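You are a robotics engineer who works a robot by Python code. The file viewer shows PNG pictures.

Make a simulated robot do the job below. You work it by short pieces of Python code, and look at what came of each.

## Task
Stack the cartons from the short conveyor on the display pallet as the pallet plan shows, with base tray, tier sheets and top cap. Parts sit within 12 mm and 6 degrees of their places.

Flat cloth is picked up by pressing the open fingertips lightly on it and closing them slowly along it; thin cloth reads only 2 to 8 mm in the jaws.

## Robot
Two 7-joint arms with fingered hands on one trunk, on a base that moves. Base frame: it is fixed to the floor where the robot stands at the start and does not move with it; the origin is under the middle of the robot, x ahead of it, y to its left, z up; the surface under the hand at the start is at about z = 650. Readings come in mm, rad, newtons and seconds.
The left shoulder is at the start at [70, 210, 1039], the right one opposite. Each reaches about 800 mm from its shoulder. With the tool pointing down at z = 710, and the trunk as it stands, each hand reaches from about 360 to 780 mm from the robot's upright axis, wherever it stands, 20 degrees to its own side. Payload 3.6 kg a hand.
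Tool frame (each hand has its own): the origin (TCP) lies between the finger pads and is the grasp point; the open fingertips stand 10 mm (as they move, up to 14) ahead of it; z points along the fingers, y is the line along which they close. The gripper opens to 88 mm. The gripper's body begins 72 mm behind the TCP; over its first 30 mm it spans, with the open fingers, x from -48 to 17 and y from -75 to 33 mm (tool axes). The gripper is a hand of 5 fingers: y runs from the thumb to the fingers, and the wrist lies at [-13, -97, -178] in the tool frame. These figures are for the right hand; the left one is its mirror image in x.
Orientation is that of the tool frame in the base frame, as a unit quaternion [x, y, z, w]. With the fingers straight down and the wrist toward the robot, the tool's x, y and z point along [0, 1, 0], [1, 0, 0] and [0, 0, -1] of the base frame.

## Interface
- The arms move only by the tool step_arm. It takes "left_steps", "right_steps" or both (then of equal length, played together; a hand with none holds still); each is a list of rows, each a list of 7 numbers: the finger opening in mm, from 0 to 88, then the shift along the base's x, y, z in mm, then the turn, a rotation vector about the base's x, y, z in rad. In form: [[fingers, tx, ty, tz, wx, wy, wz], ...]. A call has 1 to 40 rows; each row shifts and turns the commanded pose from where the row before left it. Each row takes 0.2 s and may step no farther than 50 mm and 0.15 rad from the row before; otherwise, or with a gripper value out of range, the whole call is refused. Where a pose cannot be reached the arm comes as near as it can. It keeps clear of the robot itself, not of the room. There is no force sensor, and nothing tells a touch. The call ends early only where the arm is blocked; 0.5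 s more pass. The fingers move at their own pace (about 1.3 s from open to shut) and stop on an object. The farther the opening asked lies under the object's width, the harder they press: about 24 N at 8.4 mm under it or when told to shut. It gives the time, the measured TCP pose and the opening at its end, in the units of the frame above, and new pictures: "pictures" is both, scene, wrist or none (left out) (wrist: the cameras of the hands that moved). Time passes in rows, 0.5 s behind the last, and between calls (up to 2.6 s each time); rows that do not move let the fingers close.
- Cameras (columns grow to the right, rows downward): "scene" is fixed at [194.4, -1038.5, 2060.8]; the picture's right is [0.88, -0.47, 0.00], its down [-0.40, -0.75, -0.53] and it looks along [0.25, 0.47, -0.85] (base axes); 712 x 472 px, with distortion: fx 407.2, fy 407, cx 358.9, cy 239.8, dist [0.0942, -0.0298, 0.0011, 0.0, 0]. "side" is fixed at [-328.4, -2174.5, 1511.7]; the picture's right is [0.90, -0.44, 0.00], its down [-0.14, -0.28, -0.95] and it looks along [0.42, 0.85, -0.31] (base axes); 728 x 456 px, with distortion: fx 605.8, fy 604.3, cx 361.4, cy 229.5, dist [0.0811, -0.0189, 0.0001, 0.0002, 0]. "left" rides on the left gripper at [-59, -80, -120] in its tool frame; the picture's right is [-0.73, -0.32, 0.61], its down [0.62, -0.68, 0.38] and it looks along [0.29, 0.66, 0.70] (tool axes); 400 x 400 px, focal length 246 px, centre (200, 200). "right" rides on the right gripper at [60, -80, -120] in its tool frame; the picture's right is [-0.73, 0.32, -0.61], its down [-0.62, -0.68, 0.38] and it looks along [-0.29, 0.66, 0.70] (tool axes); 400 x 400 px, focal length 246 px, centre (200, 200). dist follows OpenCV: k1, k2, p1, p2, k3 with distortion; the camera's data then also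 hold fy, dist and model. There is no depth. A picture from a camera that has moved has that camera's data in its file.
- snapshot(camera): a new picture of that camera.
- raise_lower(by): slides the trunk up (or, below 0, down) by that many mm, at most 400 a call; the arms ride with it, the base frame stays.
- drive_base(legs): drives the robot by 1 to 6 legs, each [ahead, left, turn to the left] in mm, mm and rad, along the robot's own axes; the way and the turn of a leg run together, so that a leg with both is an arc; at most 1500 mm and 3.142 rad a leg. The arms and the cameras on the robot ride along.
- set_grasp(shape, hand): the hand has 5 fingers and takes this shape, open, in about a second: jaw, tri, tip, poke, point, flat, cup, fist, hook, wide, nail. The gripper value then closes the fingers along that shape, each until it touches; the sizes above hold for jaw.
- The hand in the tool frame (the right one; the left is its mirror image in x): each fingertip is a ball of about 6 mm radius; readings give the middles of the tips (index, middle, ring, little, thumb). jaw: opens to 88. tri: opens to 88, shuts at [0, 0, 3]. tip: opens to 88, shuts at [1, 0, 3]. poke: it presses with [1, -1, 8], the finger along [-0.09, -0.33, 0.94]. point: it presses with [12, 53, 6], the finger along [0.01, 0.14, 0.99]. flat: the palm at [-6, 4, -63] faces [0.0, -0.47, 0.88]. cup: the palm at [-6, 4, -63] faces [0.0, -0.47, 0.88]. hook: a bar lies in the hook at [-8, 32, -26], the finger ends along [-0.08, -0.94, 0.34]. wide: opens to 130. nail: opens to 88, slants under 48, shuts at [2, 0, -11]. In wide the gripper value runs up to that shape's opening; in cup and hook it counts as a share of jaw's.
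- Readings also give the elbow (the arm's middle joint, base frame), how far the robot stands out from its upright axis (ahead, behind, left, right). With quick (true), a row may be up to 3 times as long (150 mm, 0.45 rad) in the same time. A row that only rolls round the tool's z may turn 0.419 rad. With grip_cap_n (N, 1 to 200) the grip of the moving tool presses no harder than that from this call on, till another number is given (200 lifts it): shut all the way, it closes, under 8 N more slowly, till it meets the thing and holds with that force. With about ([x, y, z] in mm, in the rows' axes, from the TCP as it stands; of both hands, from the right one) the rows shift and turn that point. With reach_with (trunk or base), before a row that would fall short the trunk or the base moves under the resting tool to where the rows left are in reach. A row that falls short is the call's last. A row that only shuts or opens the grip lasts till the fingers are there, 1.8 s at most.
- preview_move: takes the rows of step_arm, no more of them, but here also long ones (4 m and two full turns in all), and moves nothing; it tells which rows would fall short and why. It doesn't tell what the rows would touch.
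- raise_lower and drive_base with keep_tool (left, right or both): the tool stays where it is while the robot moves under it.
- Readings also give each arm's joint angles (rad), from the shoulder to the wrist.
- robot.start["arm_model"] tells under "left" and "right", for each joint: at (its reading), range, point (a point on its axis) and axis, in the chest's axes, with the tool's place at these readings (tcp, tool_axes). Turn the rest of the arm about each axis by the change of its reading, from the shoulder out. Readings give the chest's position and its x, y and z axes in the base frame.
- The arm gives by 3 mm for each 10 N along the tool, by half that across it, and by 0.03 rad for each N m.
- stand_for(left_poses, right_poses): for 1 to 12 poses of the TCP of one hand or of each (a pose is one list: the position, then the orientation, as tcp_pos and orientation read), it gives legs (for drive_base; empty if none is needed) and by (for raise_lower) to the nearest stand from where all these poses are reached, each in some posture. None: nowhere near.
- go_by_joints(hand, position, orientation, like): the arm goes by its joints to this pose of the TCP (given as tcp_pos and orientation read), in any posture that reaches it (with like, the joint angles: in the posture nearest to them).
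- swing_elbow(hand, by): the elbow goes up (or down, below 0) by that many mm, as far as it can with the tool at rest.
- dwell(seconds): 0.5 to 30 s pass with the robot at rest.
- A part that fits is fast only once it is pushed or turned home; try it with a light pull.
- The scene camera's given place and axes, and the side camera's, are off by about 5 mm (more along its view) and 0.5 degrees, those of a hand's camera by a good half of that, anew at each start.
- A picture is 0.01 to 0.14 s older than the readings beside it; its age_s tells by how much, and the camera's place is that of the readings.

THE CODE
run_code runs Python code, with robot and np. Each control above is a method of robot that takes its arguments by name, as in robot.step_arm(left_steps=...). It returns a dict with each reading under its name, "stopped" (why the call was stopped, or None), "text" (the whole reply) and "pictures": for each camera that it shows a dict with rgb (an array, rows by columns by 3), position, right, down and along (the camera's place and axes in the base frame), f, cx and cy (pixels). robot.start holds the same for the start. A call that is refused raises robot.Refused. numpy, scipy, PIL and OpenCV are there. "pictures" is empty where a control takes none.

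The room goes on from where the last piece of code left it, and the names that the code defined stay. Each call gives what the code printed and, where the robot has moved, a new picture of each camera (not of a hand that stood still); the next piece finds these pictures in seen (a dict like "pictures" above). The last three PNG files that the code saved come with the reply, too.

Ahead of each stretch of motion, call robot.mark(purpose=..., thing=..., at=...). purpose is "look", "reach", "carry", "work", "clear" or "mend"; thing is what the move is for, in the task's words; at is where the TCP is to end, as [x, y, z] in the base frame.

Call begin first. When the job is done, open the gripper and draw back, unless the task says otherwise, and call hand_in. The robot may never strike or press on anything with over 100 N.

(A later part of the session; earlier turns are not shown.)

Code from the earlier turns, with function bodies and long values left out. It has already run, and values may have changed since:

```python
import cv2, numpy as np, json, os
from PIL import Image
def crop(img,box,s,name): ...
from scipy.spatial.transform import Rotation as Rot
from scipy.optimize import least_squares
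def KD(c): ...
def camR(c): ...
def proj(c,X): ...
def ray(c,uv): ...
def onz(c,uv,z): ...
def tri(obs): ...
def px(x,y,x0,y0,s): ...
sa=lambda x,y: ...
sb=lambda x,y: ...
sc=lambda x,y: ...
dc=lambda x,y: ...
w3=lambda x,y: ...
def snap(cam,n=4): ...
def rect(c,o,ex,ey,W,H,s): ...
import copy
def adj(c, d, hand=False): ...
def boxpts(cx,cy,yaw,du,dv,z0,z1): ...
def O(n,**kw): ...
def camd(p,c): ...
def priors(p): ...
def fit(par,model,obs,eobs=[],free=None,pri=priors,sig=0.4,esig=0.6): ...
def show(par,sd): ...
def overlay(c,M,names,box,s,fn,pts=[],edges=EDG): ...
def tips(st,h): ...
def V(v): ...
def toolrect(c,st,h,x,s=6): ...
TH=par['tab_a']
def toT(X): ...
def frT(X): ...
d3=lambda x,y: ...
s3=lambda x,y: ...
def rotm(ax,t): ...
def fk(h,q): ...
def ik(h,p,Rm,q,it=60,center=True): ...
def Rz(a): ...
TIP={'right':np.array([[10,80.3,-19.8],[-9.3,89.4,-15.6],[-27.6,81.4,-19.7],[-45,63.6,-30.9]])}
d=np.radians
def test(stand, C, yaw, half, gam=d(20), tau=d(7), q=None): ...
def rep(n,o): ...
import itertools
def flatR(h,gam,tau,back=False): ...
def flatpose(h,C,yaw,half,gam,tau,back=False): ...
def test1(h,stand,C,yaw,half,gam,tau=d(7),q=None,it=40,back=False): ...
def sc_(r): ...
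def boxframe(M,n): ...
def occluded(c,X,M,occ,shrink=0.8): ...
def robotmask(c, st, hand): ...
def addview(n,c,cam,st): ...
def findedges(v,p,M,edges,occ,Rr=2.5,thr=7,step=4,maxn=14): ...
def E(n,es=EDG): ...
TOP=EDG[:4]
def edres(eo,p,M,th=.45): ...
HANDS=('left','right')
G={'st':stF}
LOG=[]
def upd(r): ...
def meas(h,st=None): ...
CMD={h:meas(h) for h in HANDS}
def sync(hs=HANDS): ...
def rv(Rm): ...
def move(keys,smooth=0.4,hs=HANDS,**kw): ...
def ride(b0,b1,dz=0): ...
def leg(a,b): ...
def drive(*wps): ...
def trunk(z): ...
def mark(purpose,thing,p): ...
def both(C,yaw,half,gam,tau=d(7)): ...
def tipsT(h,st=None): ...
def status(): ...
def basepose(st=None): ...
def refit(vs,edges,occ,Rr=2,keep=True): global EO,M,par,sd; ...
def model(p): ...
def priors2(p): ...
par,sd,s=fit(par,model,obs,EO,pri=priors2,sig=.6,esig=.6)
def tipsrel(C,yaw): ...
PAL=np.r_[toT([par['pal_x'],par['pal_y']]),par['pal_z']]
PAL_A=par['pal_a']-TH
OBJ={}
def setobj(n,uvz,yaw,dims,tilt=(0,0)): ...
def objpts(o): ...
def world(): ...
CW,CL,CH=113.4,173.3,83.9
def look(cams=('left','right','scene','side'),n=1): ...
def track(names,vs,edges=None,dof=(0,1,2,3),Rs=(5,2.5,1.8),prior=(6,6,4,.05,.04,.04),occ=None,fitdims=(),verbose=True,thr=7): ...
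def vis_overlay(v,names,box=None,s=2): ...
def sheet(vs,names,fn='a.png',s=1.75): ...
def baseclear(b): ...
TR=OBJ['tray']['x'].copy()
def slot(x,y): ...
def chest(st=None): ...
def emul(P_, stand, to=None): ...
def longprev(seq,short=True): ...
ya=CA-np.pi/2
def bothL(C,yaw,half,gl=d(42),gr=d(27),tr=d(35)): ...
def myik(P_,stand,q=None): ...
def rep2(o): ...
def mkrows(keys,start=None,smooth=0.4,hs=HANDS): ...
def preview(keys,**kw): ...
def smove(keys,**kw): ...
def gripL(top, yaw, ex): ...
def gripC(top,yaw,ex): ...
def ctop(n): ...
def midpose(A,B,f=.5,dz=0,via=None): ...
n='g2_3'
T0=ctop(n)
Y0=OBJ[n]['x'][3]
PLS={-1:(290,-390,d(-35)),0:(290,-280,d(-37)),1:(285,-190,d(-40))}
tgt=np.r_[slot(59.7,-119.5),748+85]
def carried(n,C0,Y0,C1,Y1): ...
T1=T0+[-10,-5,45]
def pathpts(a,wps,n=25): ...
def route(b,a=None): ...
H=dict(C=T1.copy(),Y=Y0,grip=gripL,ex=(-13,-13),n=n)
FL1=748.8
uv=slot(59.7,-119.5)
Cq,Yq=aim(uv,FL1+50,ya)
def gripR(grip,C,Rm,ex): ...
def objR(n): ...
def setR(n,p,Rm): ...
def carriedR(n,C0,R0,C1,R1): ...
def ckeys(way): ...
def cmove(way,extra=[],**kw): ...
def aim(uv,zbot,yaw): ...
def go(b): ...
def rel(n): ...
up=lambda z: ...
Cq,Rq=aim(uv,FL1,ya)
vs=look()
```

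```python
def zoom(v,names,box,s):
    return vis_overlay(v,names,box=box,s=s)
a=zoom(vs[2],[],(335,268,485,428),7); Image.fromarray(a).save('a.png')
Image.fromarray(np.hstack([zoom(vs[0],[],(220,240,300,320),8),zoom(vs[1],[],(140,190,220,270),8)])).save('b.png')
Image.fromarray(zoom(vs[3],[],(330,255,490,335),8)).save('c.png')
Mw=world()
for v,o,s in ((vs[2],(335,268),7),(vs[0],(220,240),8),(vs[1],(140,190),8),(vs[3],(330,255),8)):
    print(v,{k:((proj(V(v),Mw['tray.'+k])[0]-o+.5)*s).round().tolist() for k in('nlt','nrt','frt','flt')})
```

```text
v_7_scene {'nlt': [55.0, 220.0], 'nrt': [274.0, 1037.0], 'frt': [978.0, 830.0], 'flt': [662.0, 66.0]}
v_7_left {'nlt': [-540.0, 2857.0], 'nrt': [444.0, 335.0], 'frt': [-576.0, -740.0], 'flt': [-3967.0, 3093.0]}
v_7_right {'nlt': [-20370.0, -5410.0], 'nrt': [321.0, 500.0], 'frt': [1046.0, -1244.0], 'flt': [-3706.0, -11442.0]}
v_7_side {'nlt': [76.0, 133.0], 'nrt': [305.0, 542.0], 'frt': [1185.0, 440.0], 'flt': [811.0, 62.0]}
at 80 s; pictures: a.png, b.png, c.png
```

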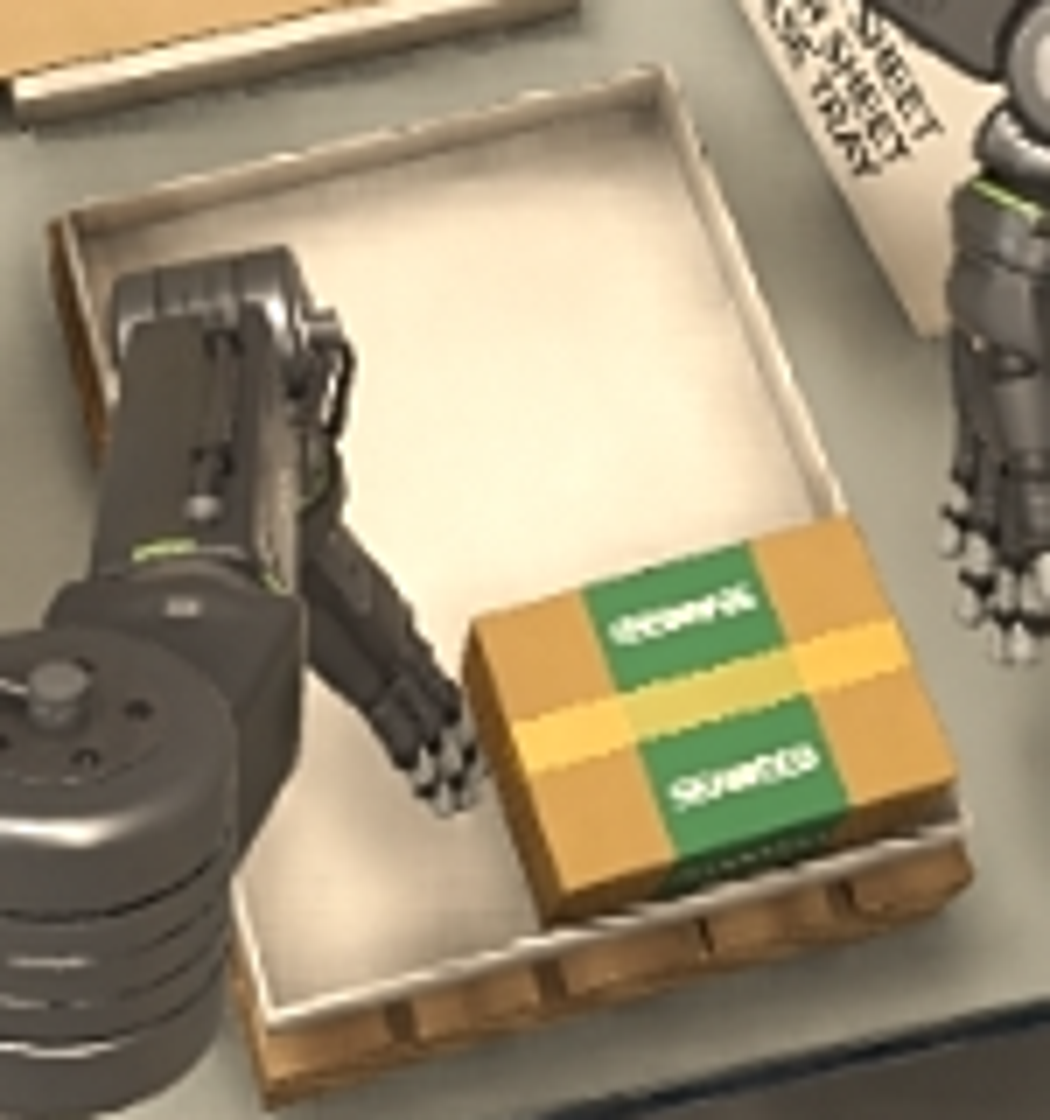

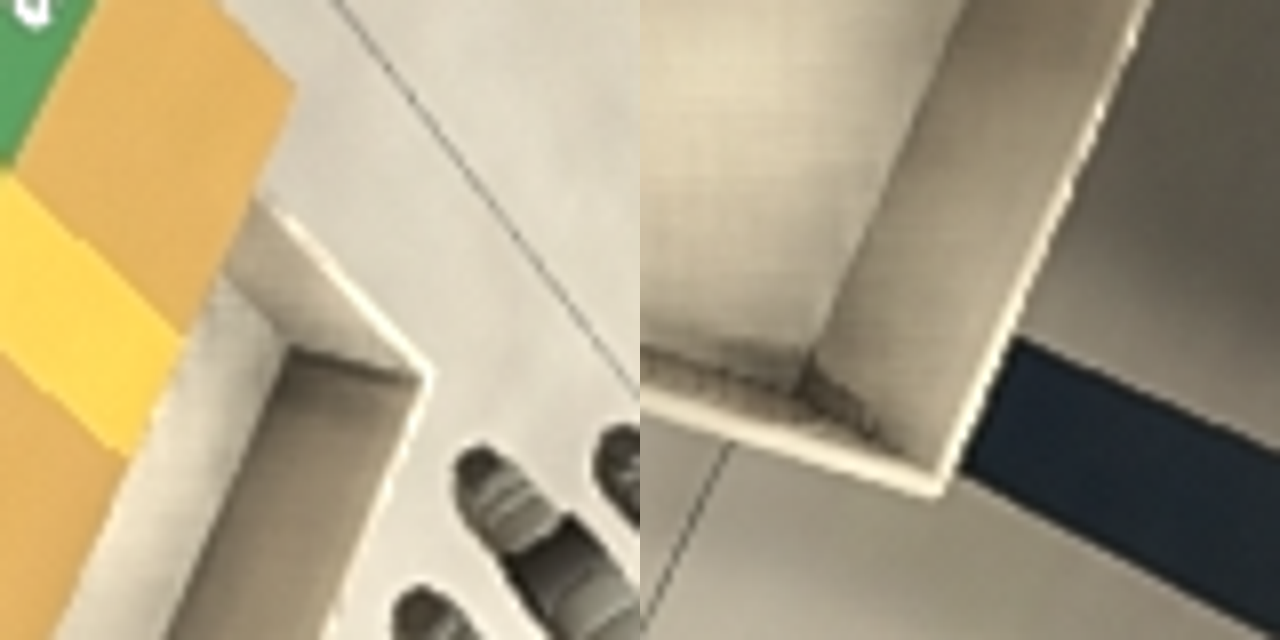

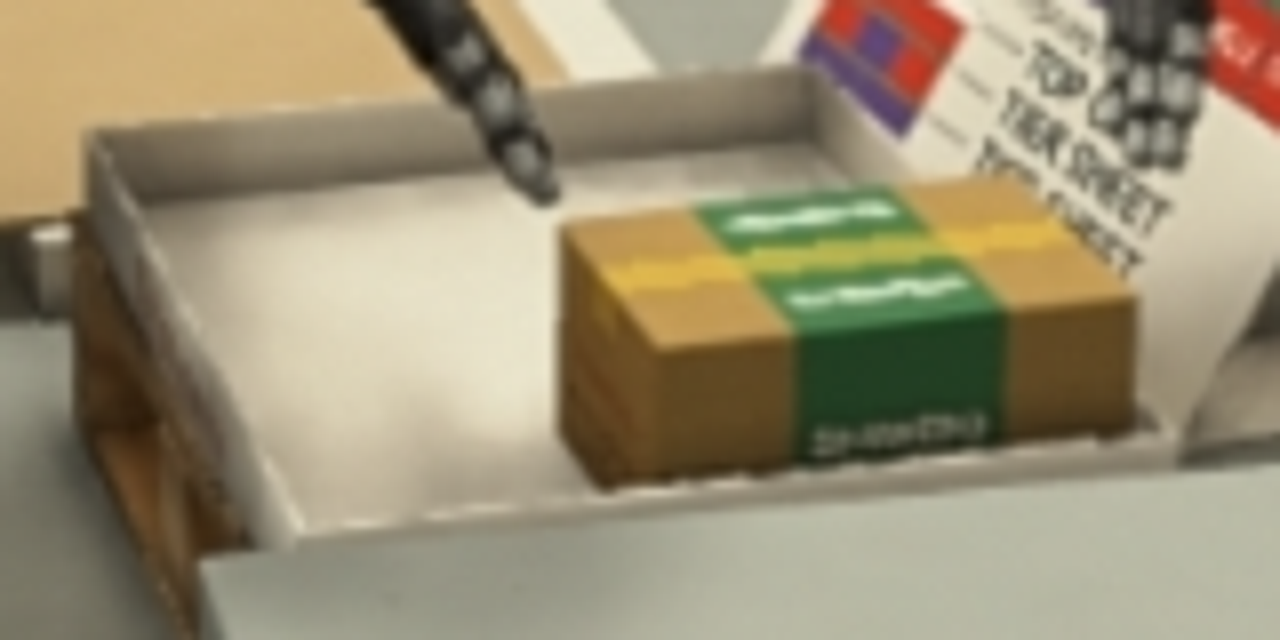

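```python
def ptfit(n,ob,dof=(0,1,3),fitdims=()):
    dof=list(dof); fitdims=list(fitdims)
    def res(z):
        OBJ[n]['x'][dof]=z[:len(dof)]; OBJ[n]['dims'][fitdims]=z[len(dof):]; Pw=objpts(OBJ[n]); r=[]
        for v,k,uv in ob:
            c=V(v); dist=np.linalg.norm(Pw[k]-c['position']); r+=list((proj(c,Pw[k])[0]-uv)/np.hypot(.4,1.2*c['f']/dist))
        return np.array(r)
    s=least_squares(res,np.r_[OBJ[n]['x'][dof],OBJ[n]['dims'][fitdims]],loss='soft_l1',x_scale='jac'); r=res(s.x)
    print(n,np.array2string(OBJ[n]['x'],precision=3),OBJ[n]['dims'],r.round(1))
ob=[(vs[2],k,px(*p,335,268,7)) for k,p in dict(nlt=(60,214),nrt=(270,1025),frt=(972,818),flt=(662,62)).items()]+[(vs[0],'nrt',px(436,372,220,240,8)),(vs[1],'nrt',px(302,498,140,190,8))]+[(vs[3],k,px(*p,330,255,8)) for k,p in dict(nlt=(84,131),nrt=(298,538),frt=(1178,436),flt=(806,61)).items()]
sv=copy.deepcopy(OBJ['tray']); ptfit('tray',ob,dof=(0,1,2,3),fitdims=(0,1)); OBJ['tray']=copy.deepcopy(sv); ptfit('tray',ob)
setobj('tab',np.r_[toT([par['tab_x'],par['tab_y']]),625],par['tab_a']-TH,(par['tab_u'],par['tab_v'],25))
Mw=world()
print(toT(onz(V(vs[1]),(113,284),650)),toT(Mw['tab.nrt']))
Image.fromarray(np.hstack([zoom(vs[0],['tab','tray'],(0,0,400,400),2),zoom(vs[1],['tab','tray'],(0,0,400,400),2)])).save('a.png')
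Image.fromarray(zoom(vs[2],['pal','tray','tab'],(335,268,485,448),6)).save('b.png')
```

```text
tray [ 694.974 -556.461  744.947    0.059    0.       0.   ] [309.8 369.   40. ] [-1.  -0.1 -0.  -0.7 -0.2  0.8  0.1  0.4 -0.  -2.1 -0.7 -0.4 -1.4 -0.3
  0.4 -0.7 -0.3 -0.2  1.1 -0.2]
tray [ 695.022 -555.769  744.828    0.059    0.       0.   ] [310.9 371.7  40. ] [-1.6 -1.  -0.2 -0.1  0.3  1.1 -0.  -0.6  0.3 -2.4 -0.6  0.  -1.9 -0.6
  0.2 -0.5  0.3  0.   1.  -0.6]
[ 454.8 -791.1  650. ] [ 454.5 -789.3  650. ]
at 80 s; pictures: a.png, b.png
```

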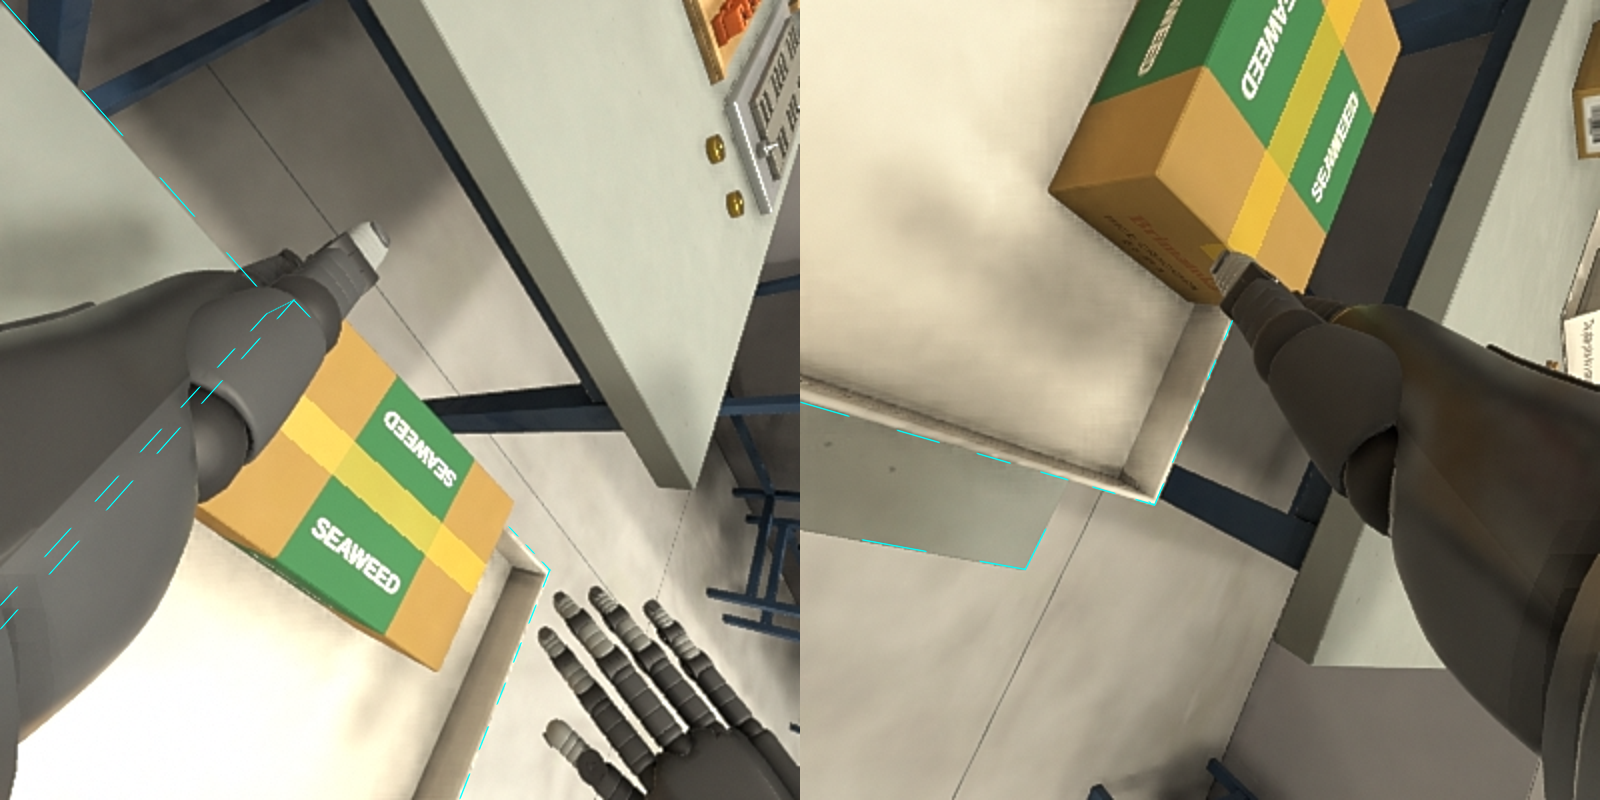

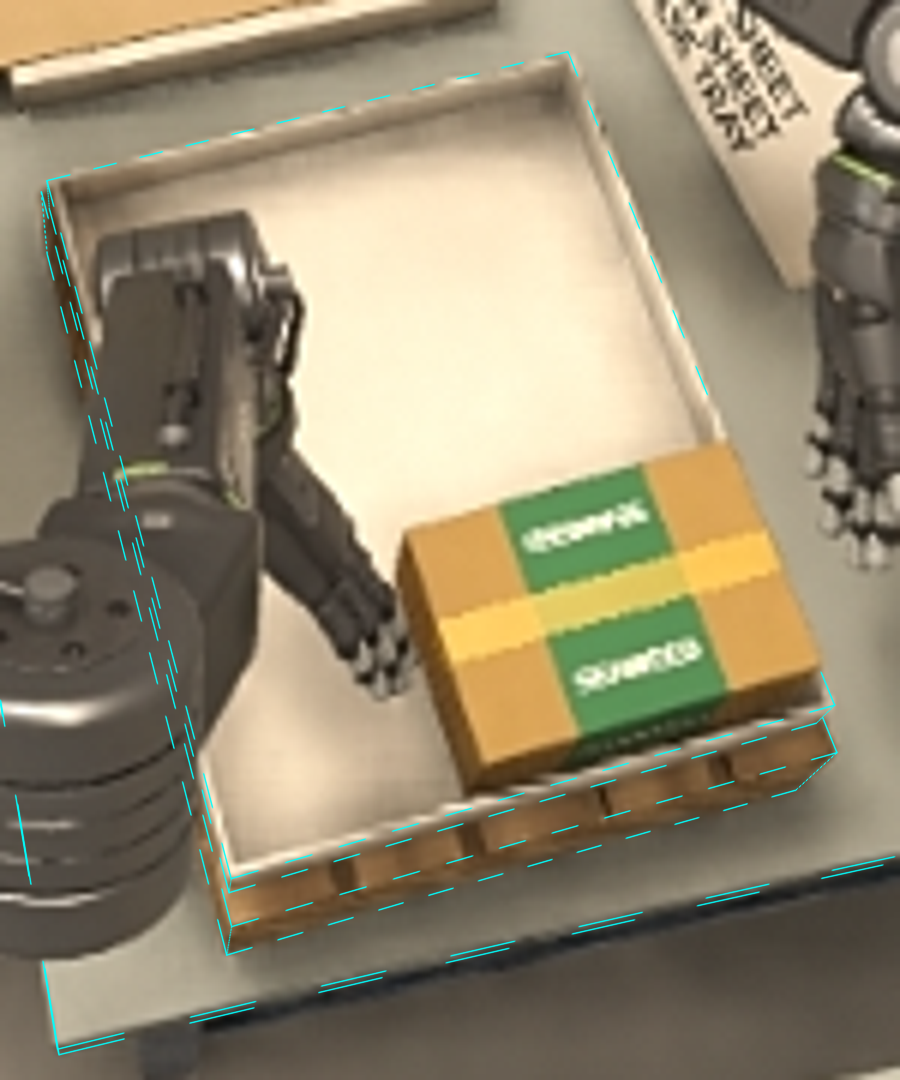

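```python
OBJ['tray']['x'][:]=[695,-556.3,744.8,.059,0,0]; OBJ['tray']['dims'][:2]=310,370; TR=OBJ['tray']['x'].copy()
CEN=np.array([695.5,-556.8]); CA=0.058; ya=CA-np.pi/2; FL1=749.3
_occ=occluded
def occluded(c,X,M,occ,shrink=0.8):
    oc=[n for n in occ if n not in('tray',)]
    out=_occ(c,X,M,oc,shrink)
    if 'tray' in occ:
        o,A,Ls=boxframe(M,'tray'); W_={}
        for i,(lo,hi) in enumerate([((0,0),(3,Ls[1])),((Ls[0]-3,0),(Ls[0],Ls[1])),((0,0),(Ls[0],3)),((0,Ls[1]-3),(Ls[0],Ls[1]))]):
            b=o+lo[0]*A[0]+lo[1]*A[1]; W_.update({'w%d.nrb'%i:b,'w%d.frb'%i:b+(hi[0]-lo[0])*A[0],'w%d.nlb'%i:b+(hi[1]-lo[1])*A[1],'w%d.nrt'%i:b+Ls[2]*A[2]})
        out|=_occ(c,X,W_,['w0','w1','w2','w3'],shrink)
    return out
def gripL(top,yaw,ex):
    ex=ex if np.ndim(ex) else (ex,ex); top=np.array(top,float)
    return {'left':flatpose('left',top+Rz(yaw)@[3,0,-36],yaw,CL/2+ex[0],d(42),d(7)),'right':flatpose('right',top-[0,0,27],yaw,CL/2+ex[1],d(27),d(35),back=True)}
H['grip']=gripL
def tohover(n,stand,dz,via=[]):
    # arms to the pose that, after the drive to 'stand', hangs over carton n
    b=chest(); Q=Rz(b[2]-stand[2]); C=Q@(ctop(n)+up(dz)-[stand[0],stand[1],stand[3]])+[b[0],b[1],b[3]]
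    mark('reach',NAME[n[0]],H['grip'](ctop(n),0,0)['right'][0]); cmove(via+[(C,Q,200,18)])
NAME={'g':'seaweed carton','r':'chilli carton','p':'sesame carton'}
n='r2_3'; PS=(140,500,0,chest()[3])
tohover(n,PS,80,via=[(H['C']+[-25,15,60],H['R'],170)]); go(PS)
vs=look(); track([n],vs); sheet(vs,[n]); status()
```

```text
rows 11 every row is in reach
route [[150.0, -40.0, 0.0], [140.0, 500.0, 0.0]] t 83.3
base [156.213 499.568  -0.021] t 88.7
r2_3 [716.2 560.8 820.9] yaw 0.013 tilt 0.000 0.000 moved [ 0.5  1.9 -0.3] sd [0.33 0.31 0.37 0.  ] edges {'left': 3, 'right': 6, 'scene': 6, 'side': 5} 
t 88.7 chest z 1181.9
left tcp [ 711.5  611.9 1021.7] dev [-1.7  1.5  1.3] rot [ 0.001 -0.001 -0.002] q [ 1.04  1.04 -1.12  2.02  1.08 -0.79  2.45] elb [ 390.7  958.2 1102.1] open 80.7
right tcp [697.9 358.7 974.4] dev [-0.5  1.9 -0.7] rot [ 0.    -0.004 -0.   ] q [ 1.98  0.57 -2.15  1.81  1.43 -0.89 -0.03] elb [ 471.3  141.4 1272.8] open 0.0
at 89 s; pictures: scene, right, left, side, a.png
```

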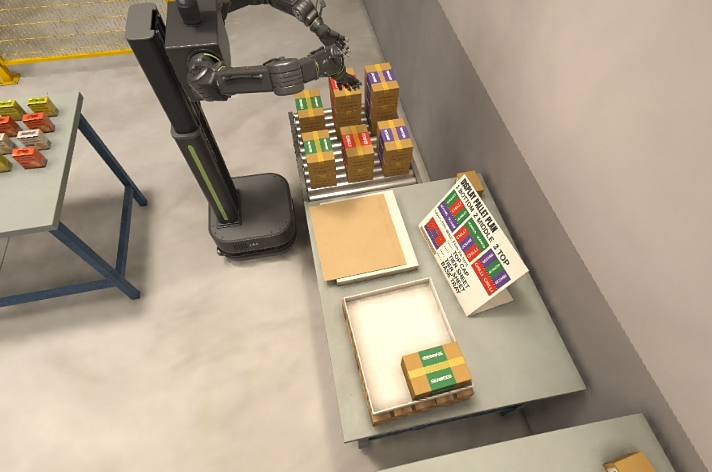

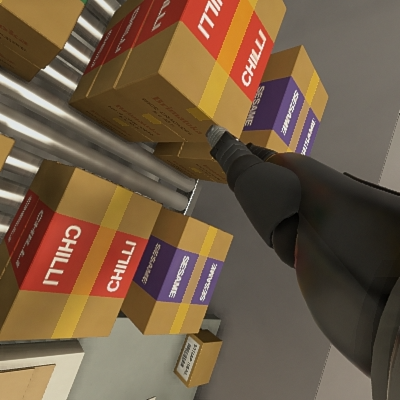

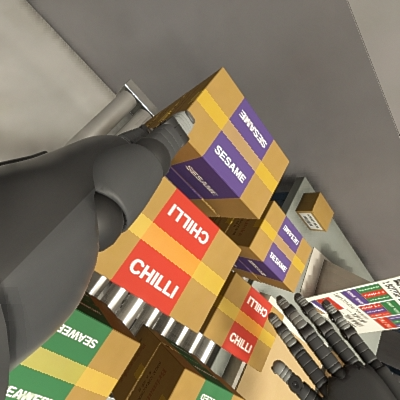

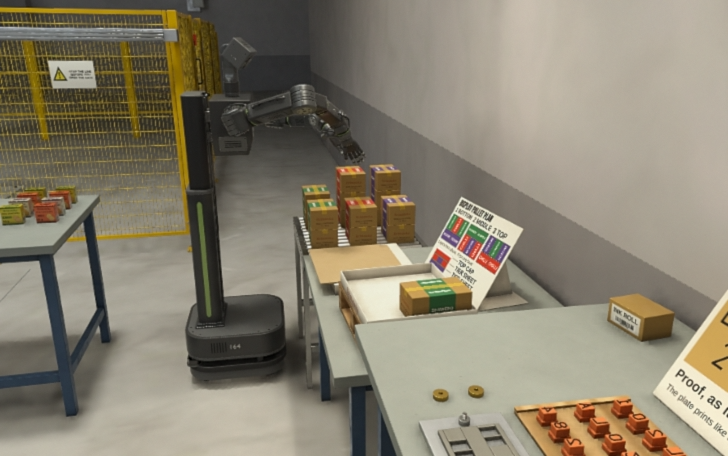

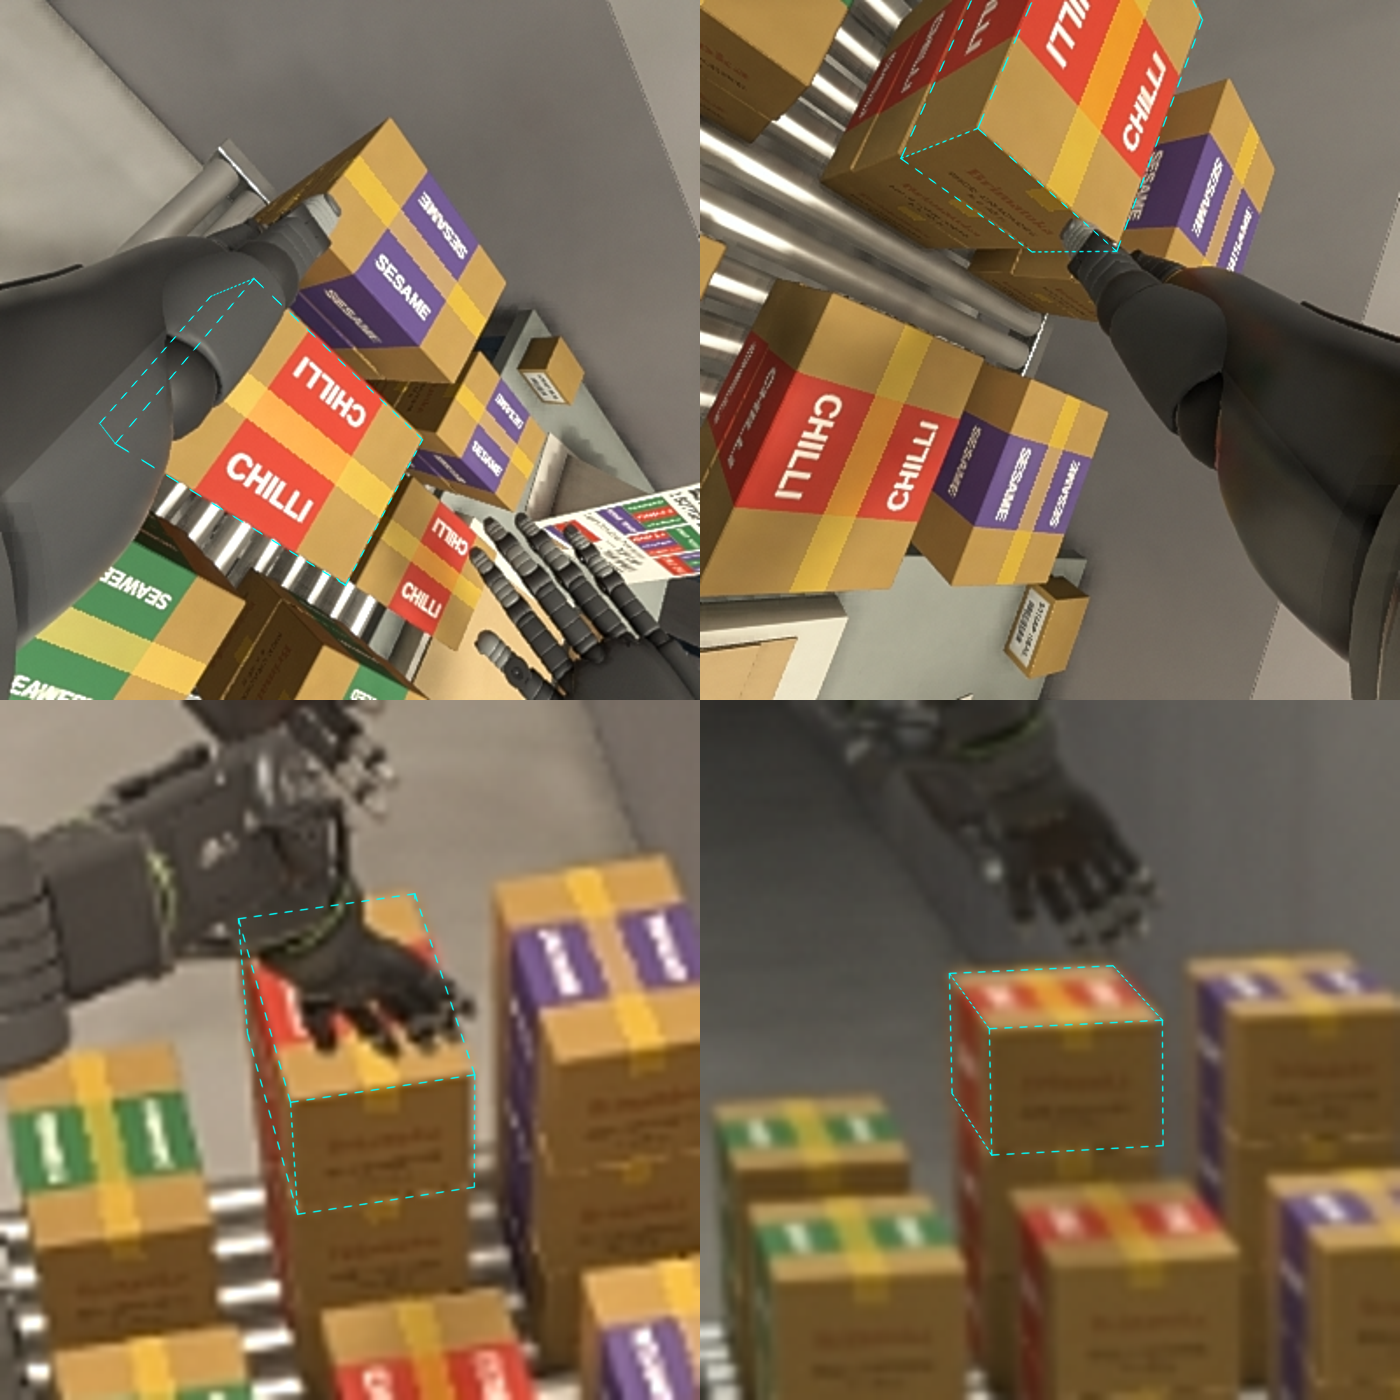

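```python
def pick(n,lift,sq=13):
    sync(); T0=ctop(n); Y0=OBJ[n]['x'][3]; R0=Rz(Y0); gp=H['grip']
    mark('reach',NAME[n[0]],gp(T0,Y0,0)['right'][0])
    smove([(gp(T0+up(50),Y0,17),160),(gp(T0+up(6),Y0,12),130),(gp(T0,Y0,4),60),(gp(T0,Y0,-sq),35)])
    H.update(C=T0,R=R0,ex=np.array([-sq,-sq],float),n=n)
    mark('carry',NAME[n[0]],H['dest'])
    cmove([(T0+up(12),R0,55)]+[(T0+np.array(l,float),R0,140) for l in lift])
def seeheld(names=[],fn='a.png'):
    global vs
    n=H['n']; vs=look(); track([n],vs,dof=range(6),Rs=(9,5,2.5,2),prior=(8,8,6,.05,.08,.08))
    if names: track(names,vs,dof=(0,1,3),Rs=(3,2))
    Q=H['R'].T; x=OBJ[n]['x']; print(' in clamp',Q@(x[:3]+objR(n)@[0,0,CH]-H['C']),np.array2string(rv(Q@objR(n)),precision=3),'devs',[(Q@(meas(h)[0]-CMD[h][0])).round(1).tolist() for h in HANDS])
    sheet(vs,[n]+names,fn)
def dest(x,y,zf,yaw): H['dest']=H['grip'](np.r_[slot(x,y),zf+CH],yaw,0)['right'][0]
def tohoverslot(x,y,zf,yaw,off,hov=15,over=58):
    Cq,Rq=aim(slot(x+off[0],y+off[1]),zf+hov,yaw)
    top=Cq+up(over-hov); way=[]
    if H['C'][2]>top[2]+25: way=[(top+up(min(30,H['C'][2]-top[2])),Rq,170)]
    else: way=[(top,Rq,170)]
    cmove(way+[(Cq+up(22),Rq,110),(Cq,Rq,60)])
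def setdown(x,y,zf,yaw,outs=(14,14),rise=62,press=1.0,release=True):
    n=H['n']; o=OBJ[n]['x']; Q=Rz(yaw-o[3]); Cq=np.r_[slot(x,y),zf]+Q@(H['C']-o[:3]); Rq=Q@H['R']; hz=o[2]-zf
    dl=(H['R'].T@(o[:3]+objR(n)@[0,0,CH-30]-H['C']))[1]
    cmove([(Cq+up(min(hz,9)),Rq,35),(Cq-up(press),Rq,30)]); OBJ[n]['x'][[2,4,5]]=zf,0,0
    H['n']=None; H['dl']=dl; H['last']=n
    if release: letgo(outs,rise)
def letgo(outs=(14,14),rise=62):
    n=H['last']; Cq,Rq,dl=H['C'].copy(),H['R'],H['dl']
    mark('clear',NAME[n[0]],gripR(H['grip'],Cq+up(rise),Rq,18)['right'][0])
    cmove([(Cq+up(1.5),Rq,28,(dl-1,-dl-1)),(Cq+up(3),Rq,40,(dl+min(5,outs[0]),-dl+min(5,outs[1]))),(Cq+up(16),Rq,80,(dl+outs[0],-dl+outs[1])),(Cq+up(rise),Rq,140,(dl+outs[0]+3,-dl+outs[1]+3))])
def check(names,fn='a.png'):
    global vs
    vs=look(); track(names,vs,dof=(0,1,3),Rs=(6,3,2)); sheet(vs,names,fn)
    for n in names: print(n,rel(n))
dest(59.7,0.5,FL1,ya)
pick(n,[(-45,-25,48)]); go((290,-280,d(-37))); seeheld()
tohoverslot(59.7,0.5,FL1,ya,(-7,12)); seeheld(['g2_3'])
```

```text
rows 9 every row is in reach
rows 6 every row is in reach
route [[150.0, -40.0, -0.02], [290.0, -280.0, -0.65]] t 93.0
base [ 289.191 -269.206   -0.661] t 121.6
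r2_3 [ 726.2 -544.5  865.4] yaw -0.624 tilt -0.004 -0.003 moved [ 3.3  4.6 -3.5] sd [0.31 0.38 0.35 0.   0.   0.  ] edges {'left': 5, 'right': 6, 'scene': 4, 'side': 5} 
 in clamp [-0.4  5.7 -3.5] [-0.002 -0.005  0.003] devs [[-1.3, 10.1, -3.9], [-1.0, -4.6, -1.2]]
rows 13 every row is in reach
r2_3 [ 747.7 -537.8  766.3] yaw -1.503 tilt 0.033 -0.016 moved [0.3 3.5 2. ] sd [0.47 0.33 0.32 0.   0.   0.01] edges {'left': 5, 'right': 5, 'scene': 5, 'side': 4} 
g2_3 [ 759.1 -672.1  750. ] yaw -1.505 tilt 0.000 0.000 moved [ 0.6 -0.9  0. ] sd [0.25 0.31 0.01] edges {'left': 6, 'right': 0, 'scene': 7, 'side': 8} 
 in clamp [-1.3  4.8 -1.6] [0.016 0.026 0.013] devs [[-4.5, 9.8, -1.6], [-2.9, -8.3, -0.9]]
at 125 s; pictures: scene, right, left, side, a.png
```

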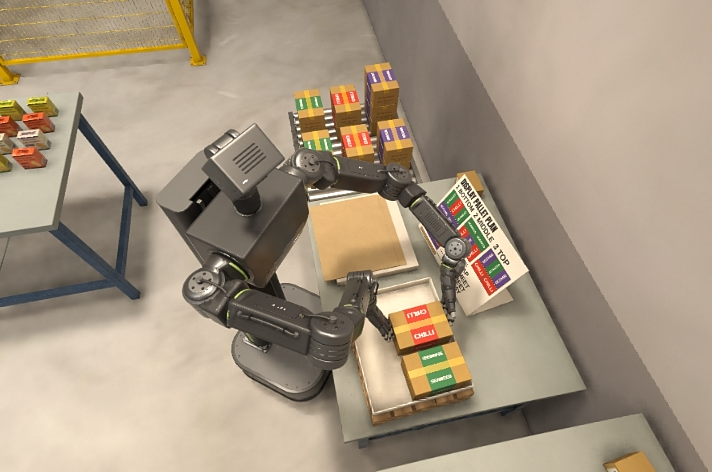

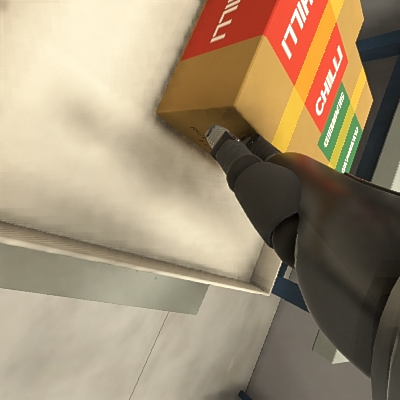

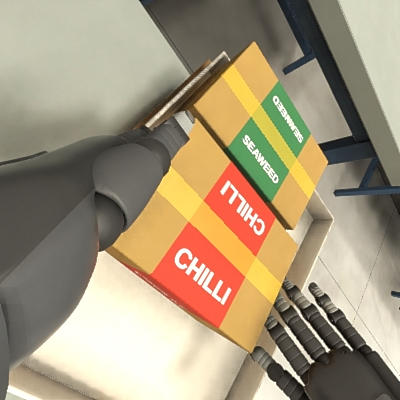

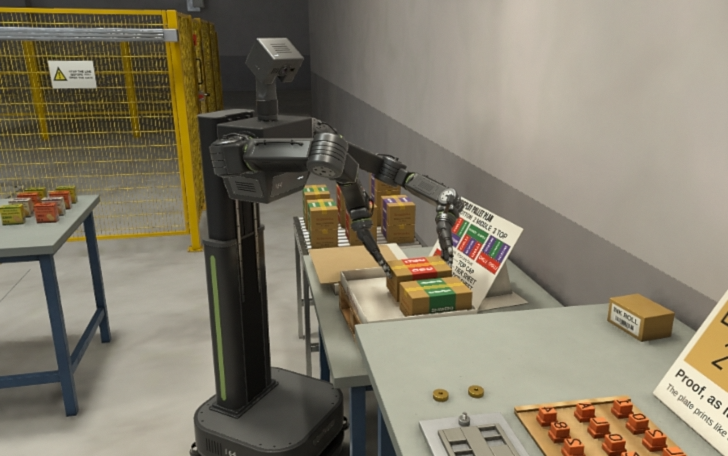

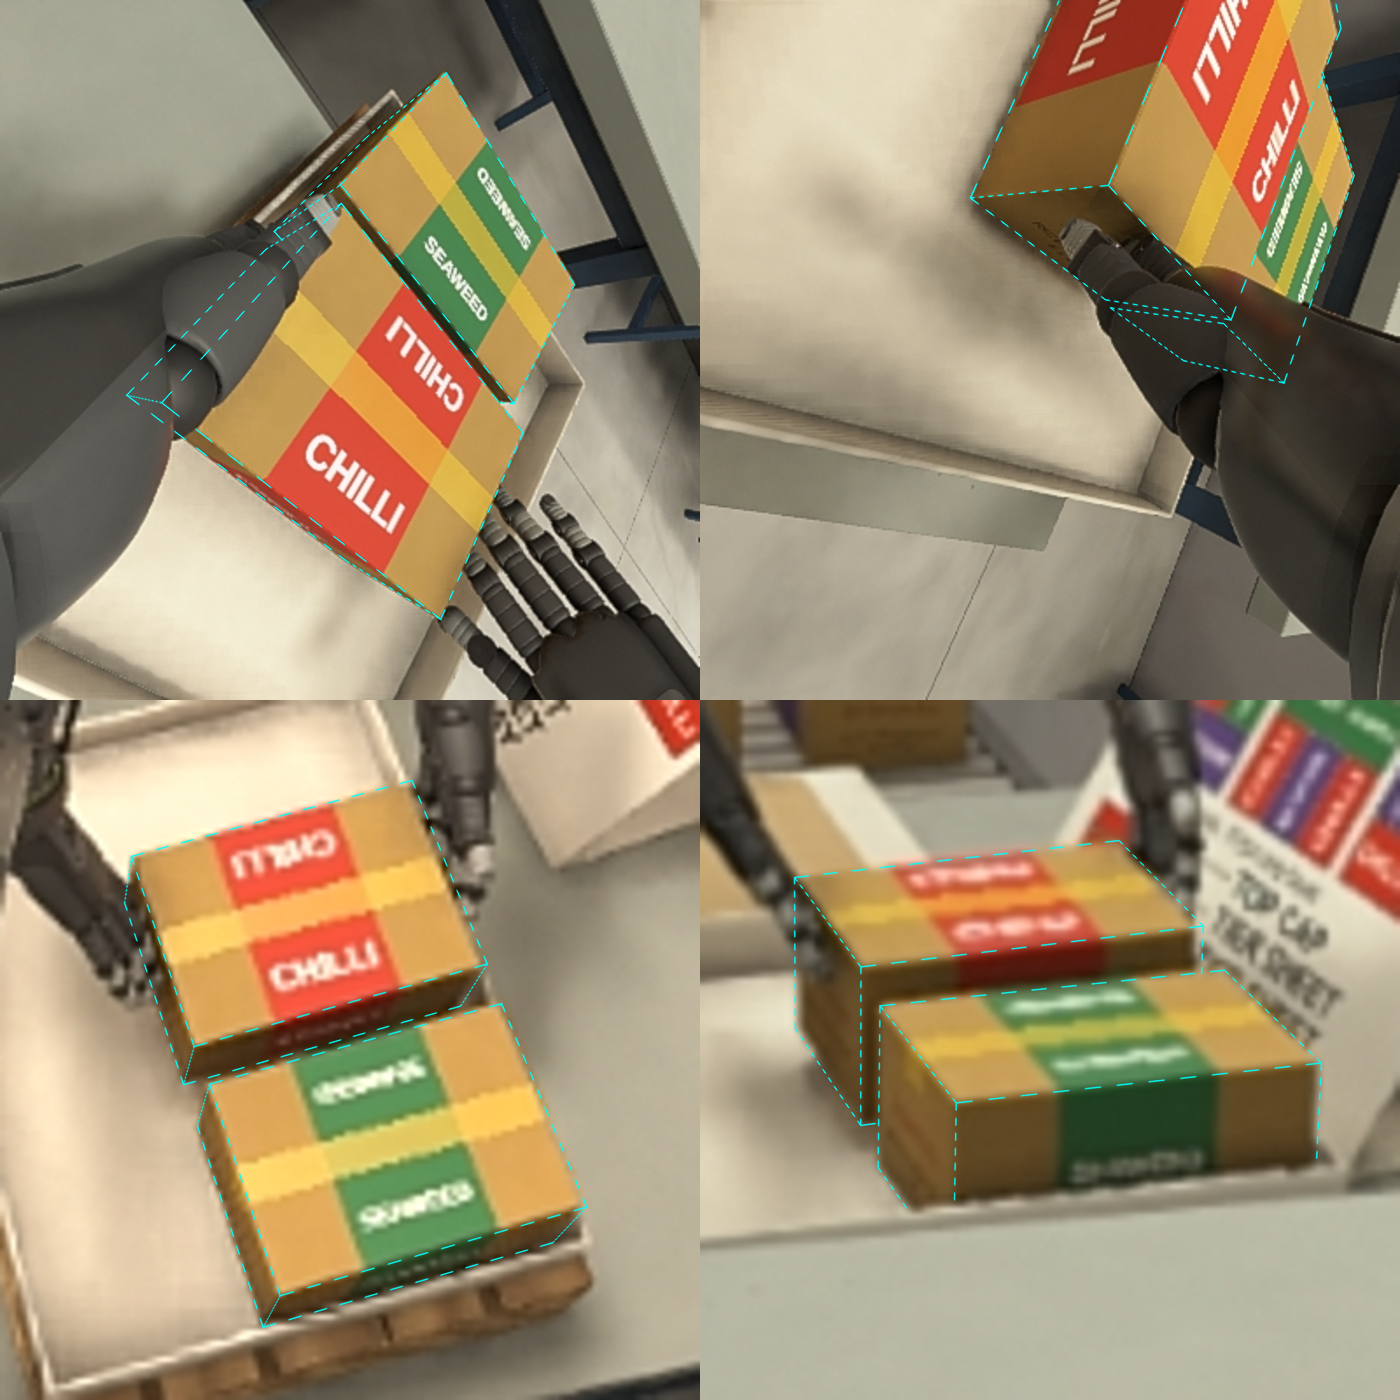

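```python
x=OBJ[n]['x']; tipsrel(x[:3]+objR(n)@[0,0,CH],x[3])
setdown(59.7,1,FL1,ya,release=False); H['dl']*=.6; print(H['dl']); letgo(); check([n,'g2_3'])
```

```text
left [[24.2, 89.9, -8.3], [15.4, 89.4, -28.2], [-3.2, 88.0, -34.0], [-31.8, 89.7, -30.3], [15.8, 94.7, 36.3]] in tool [[-10.4, 80.7, -19.4], [9.4, 89.2, -16.3], [27.2, 81.8, -19.4], [46.0, 63.3, -31.1], [-34.0, 46.8, -38.9]]
right [[-13.4, -92.0, -26.9], [6.3, -91.8, -27.5], [21.0, -102.5, -14.5], [27.7, -114.1, 9.3], [-52.3, -103.2, -7.3]] in tool [[9.5, 81.4, -21.8], [-7.7, 90.1, -17.6], [-28.5, 82.4, -20.3], [-46.5, 66.3, -33.1], [33.6, 48.1, -40.1]]
rows 7 every row is in reach
3.160011341916483
rows 9 every row is in reach
r2_3 [ 752.6 -549.2  749.3] yaw -1.567 tilt 0.000 0.000 moved [-2.4  3.1  0. ] sd [0.23 0.19 0.  ] edges {'left': 5, 'right': 8, 'scene': 6, 'side': 6} 
g2_3 [ 758.5 -672.1  750. ] yaw -1.503 tilt 0.000 0.000 moved [-0.5  0.   0. ] sd [0.2  0.25 0.  ] edges {'left': 6, 'right': 2, 'scene': 7, 'side': 8} 
r2_3 (array([56.8,  5.3]), -3.0)
g2_3 (array([  55.8, -117.7]), 0.7)
at 129 s; pictures: scene, right, left, side, a.png
```

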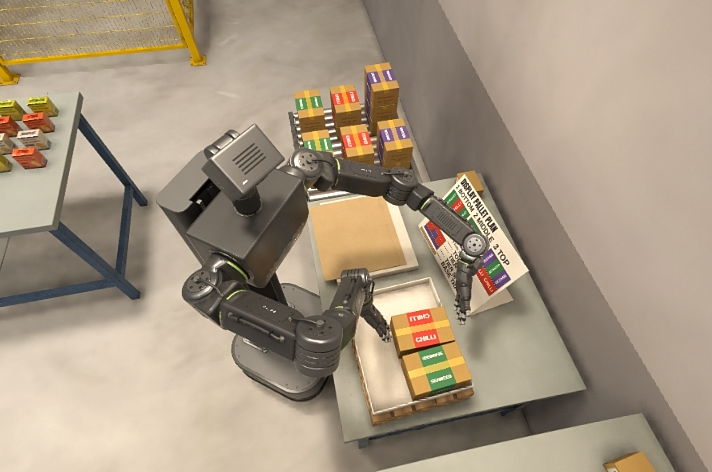

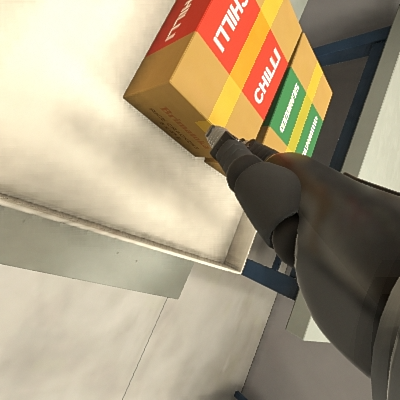

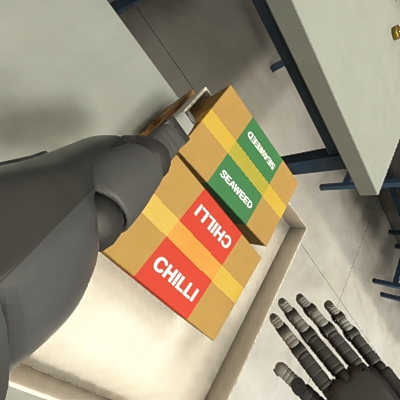

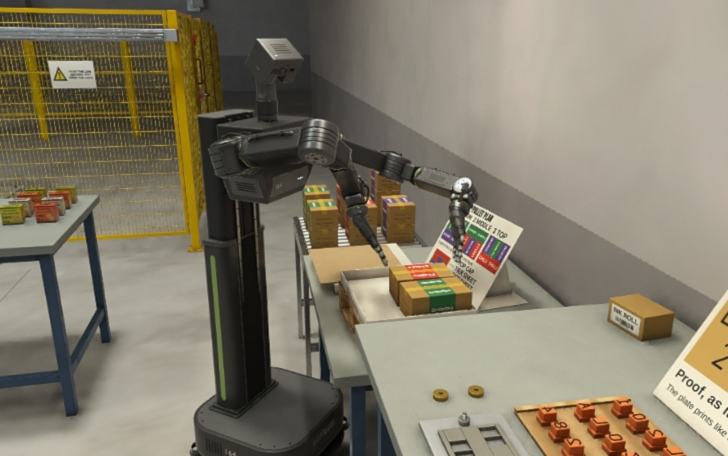

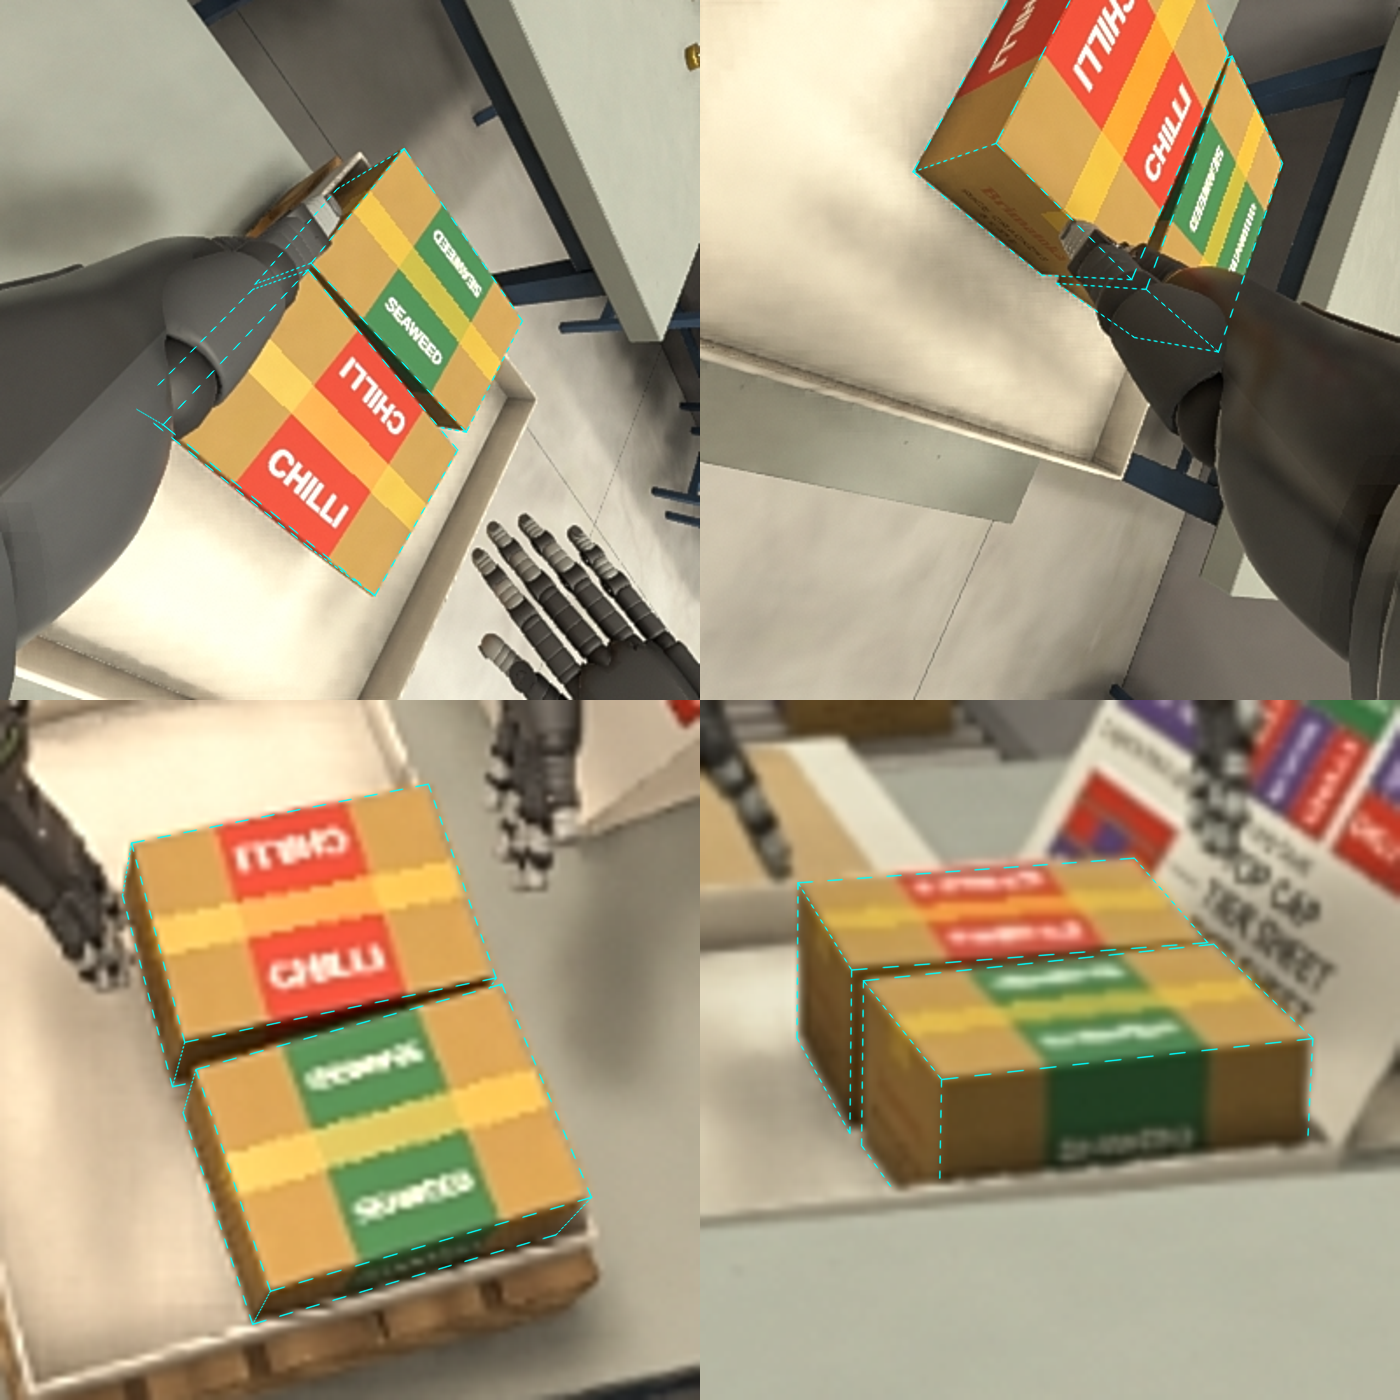

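```python
def palrel(X): return (np.atleast_2d(X)-[PAL[0],PAL[1],0])@Rz(PAL_A)
for st in LOG[-3:]:
    print(st['time'])
    for h in HANDS:
        p,Rm=meas(h,st); nom=palrel(p+TIP[h][:3]@Rm.T)
        print('  ',h,palrel(tipsT(h,st)[:3]).round(1).tolist(),'nominal',nom.round(1).tolist(),np.round(st[h+'_joint angles'],2).tolist())
for h in HANDS: print(h,'cmd',palrel(CMD[h][0]+TIP[h][:3]@CMD[h][1].T).round(1).tolist())
status()
```

```text
124.8
   left [[141.2, -8.9, 841.8], [140.7, -0.0, 821.9], [139.0, 18.6, 816.1]] nominal [[141.4, -8.2, 841.9], [140.1, -0.4, 821.6], [139.1, 19.2, 816.2]] [0.94, 0.71, -1.13, 1.26, 1.97, -1.06, 0.79]
   right [[-41.1, 26.6, 823.2], [-40.7, 6.9, 822.6], [-51.2, -7.9, 835.6]] nominal [[-42.9, 27.1, 821.8], [-42.7, 5.4, 821.8], [-52.0, -6.8, 835.2]] [1.72, 0.03, -2.23, 1.92, 1.23, -1.27, 1.52]
126.9
   left [[146.9, -23.5, 823.7], [145.7, -16.1, 805.2], [143.9, 2.5, 797.1]] nominal [[146.7, -24.1, 823.8], [145.7, -16.5, 803.5], [144.8, 3.2, 798.0]] [0.96, 0.62, -1.16, 1.12, 1.99, -1.07, 0.71]
   right [[-33.7, 13.4, 806.9], [-33.5, -8.5, 806.6], [-41.8, -21.3, 820.0]] nominal [[-33.1, 13.6, 806.2], [-33.0, -8.1, 806.3], [-42.6, -20.2, 819.6]] [1.7, 0.03, -2.27, 1.86, 1.2, -1.22, 1.51]
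129.3
   left [[164.0, -25.6, 883.7], [164.5, -19.0, 864.3], [164.4, -0.8, 858.1]] nominal [[167.5, -27.1, 883.3], [165.6, -19.4, 863.1], [165.0, 0.3, 857.6]] [1.07, 0.61, -1.11, 1.05, 2.03, -1.23, 0.74]
   right [[-51.6, 11.9, 871.1], [-58.1, -9.2, 868.6], [-62.5, -22.9, 883.4]] nominal [[-54.2, 12.2, 869.7], [-53.8, -9.6, 869.7], [-63.4, -21.8, 882.9]] [1.85, 0.13, -2.18, 2.05, 1.27, -1.29, 1.5]
left cmd [[168.0, -30.0, 885.6], [166.2, -22.2, 865.4], [165.6, -2.5, 860.0]]
right cmd [[-54.2, 11.5, 868.7], [-53.8, -10.2, 868.8], [-63.5, -22.4, 882.0]]
t 129.3 chest z 1185.5
left tcp [ 812.9 -529.   929. ] dev [-0.5  3.1 -2.3] rot [-0.004  0.003 -0.001] q [ 1.07  0.61 -1.11  1.05  2.03 -1.23  0.74] elb [ 752.  -166.1 1068.6] open 0.1
right tcp [ 561.4 -533.3  887. ] dev [0.  0.5 1.4] rot [0.005 0.003 0.001] q [ 1.85  0.13 -2.18  2.05  1.27 -1.29  1.5 ] elb [ 440.  -671.8 1253.1] open 0.1
at 129 s; pictures: none, as the robot has not moved
```

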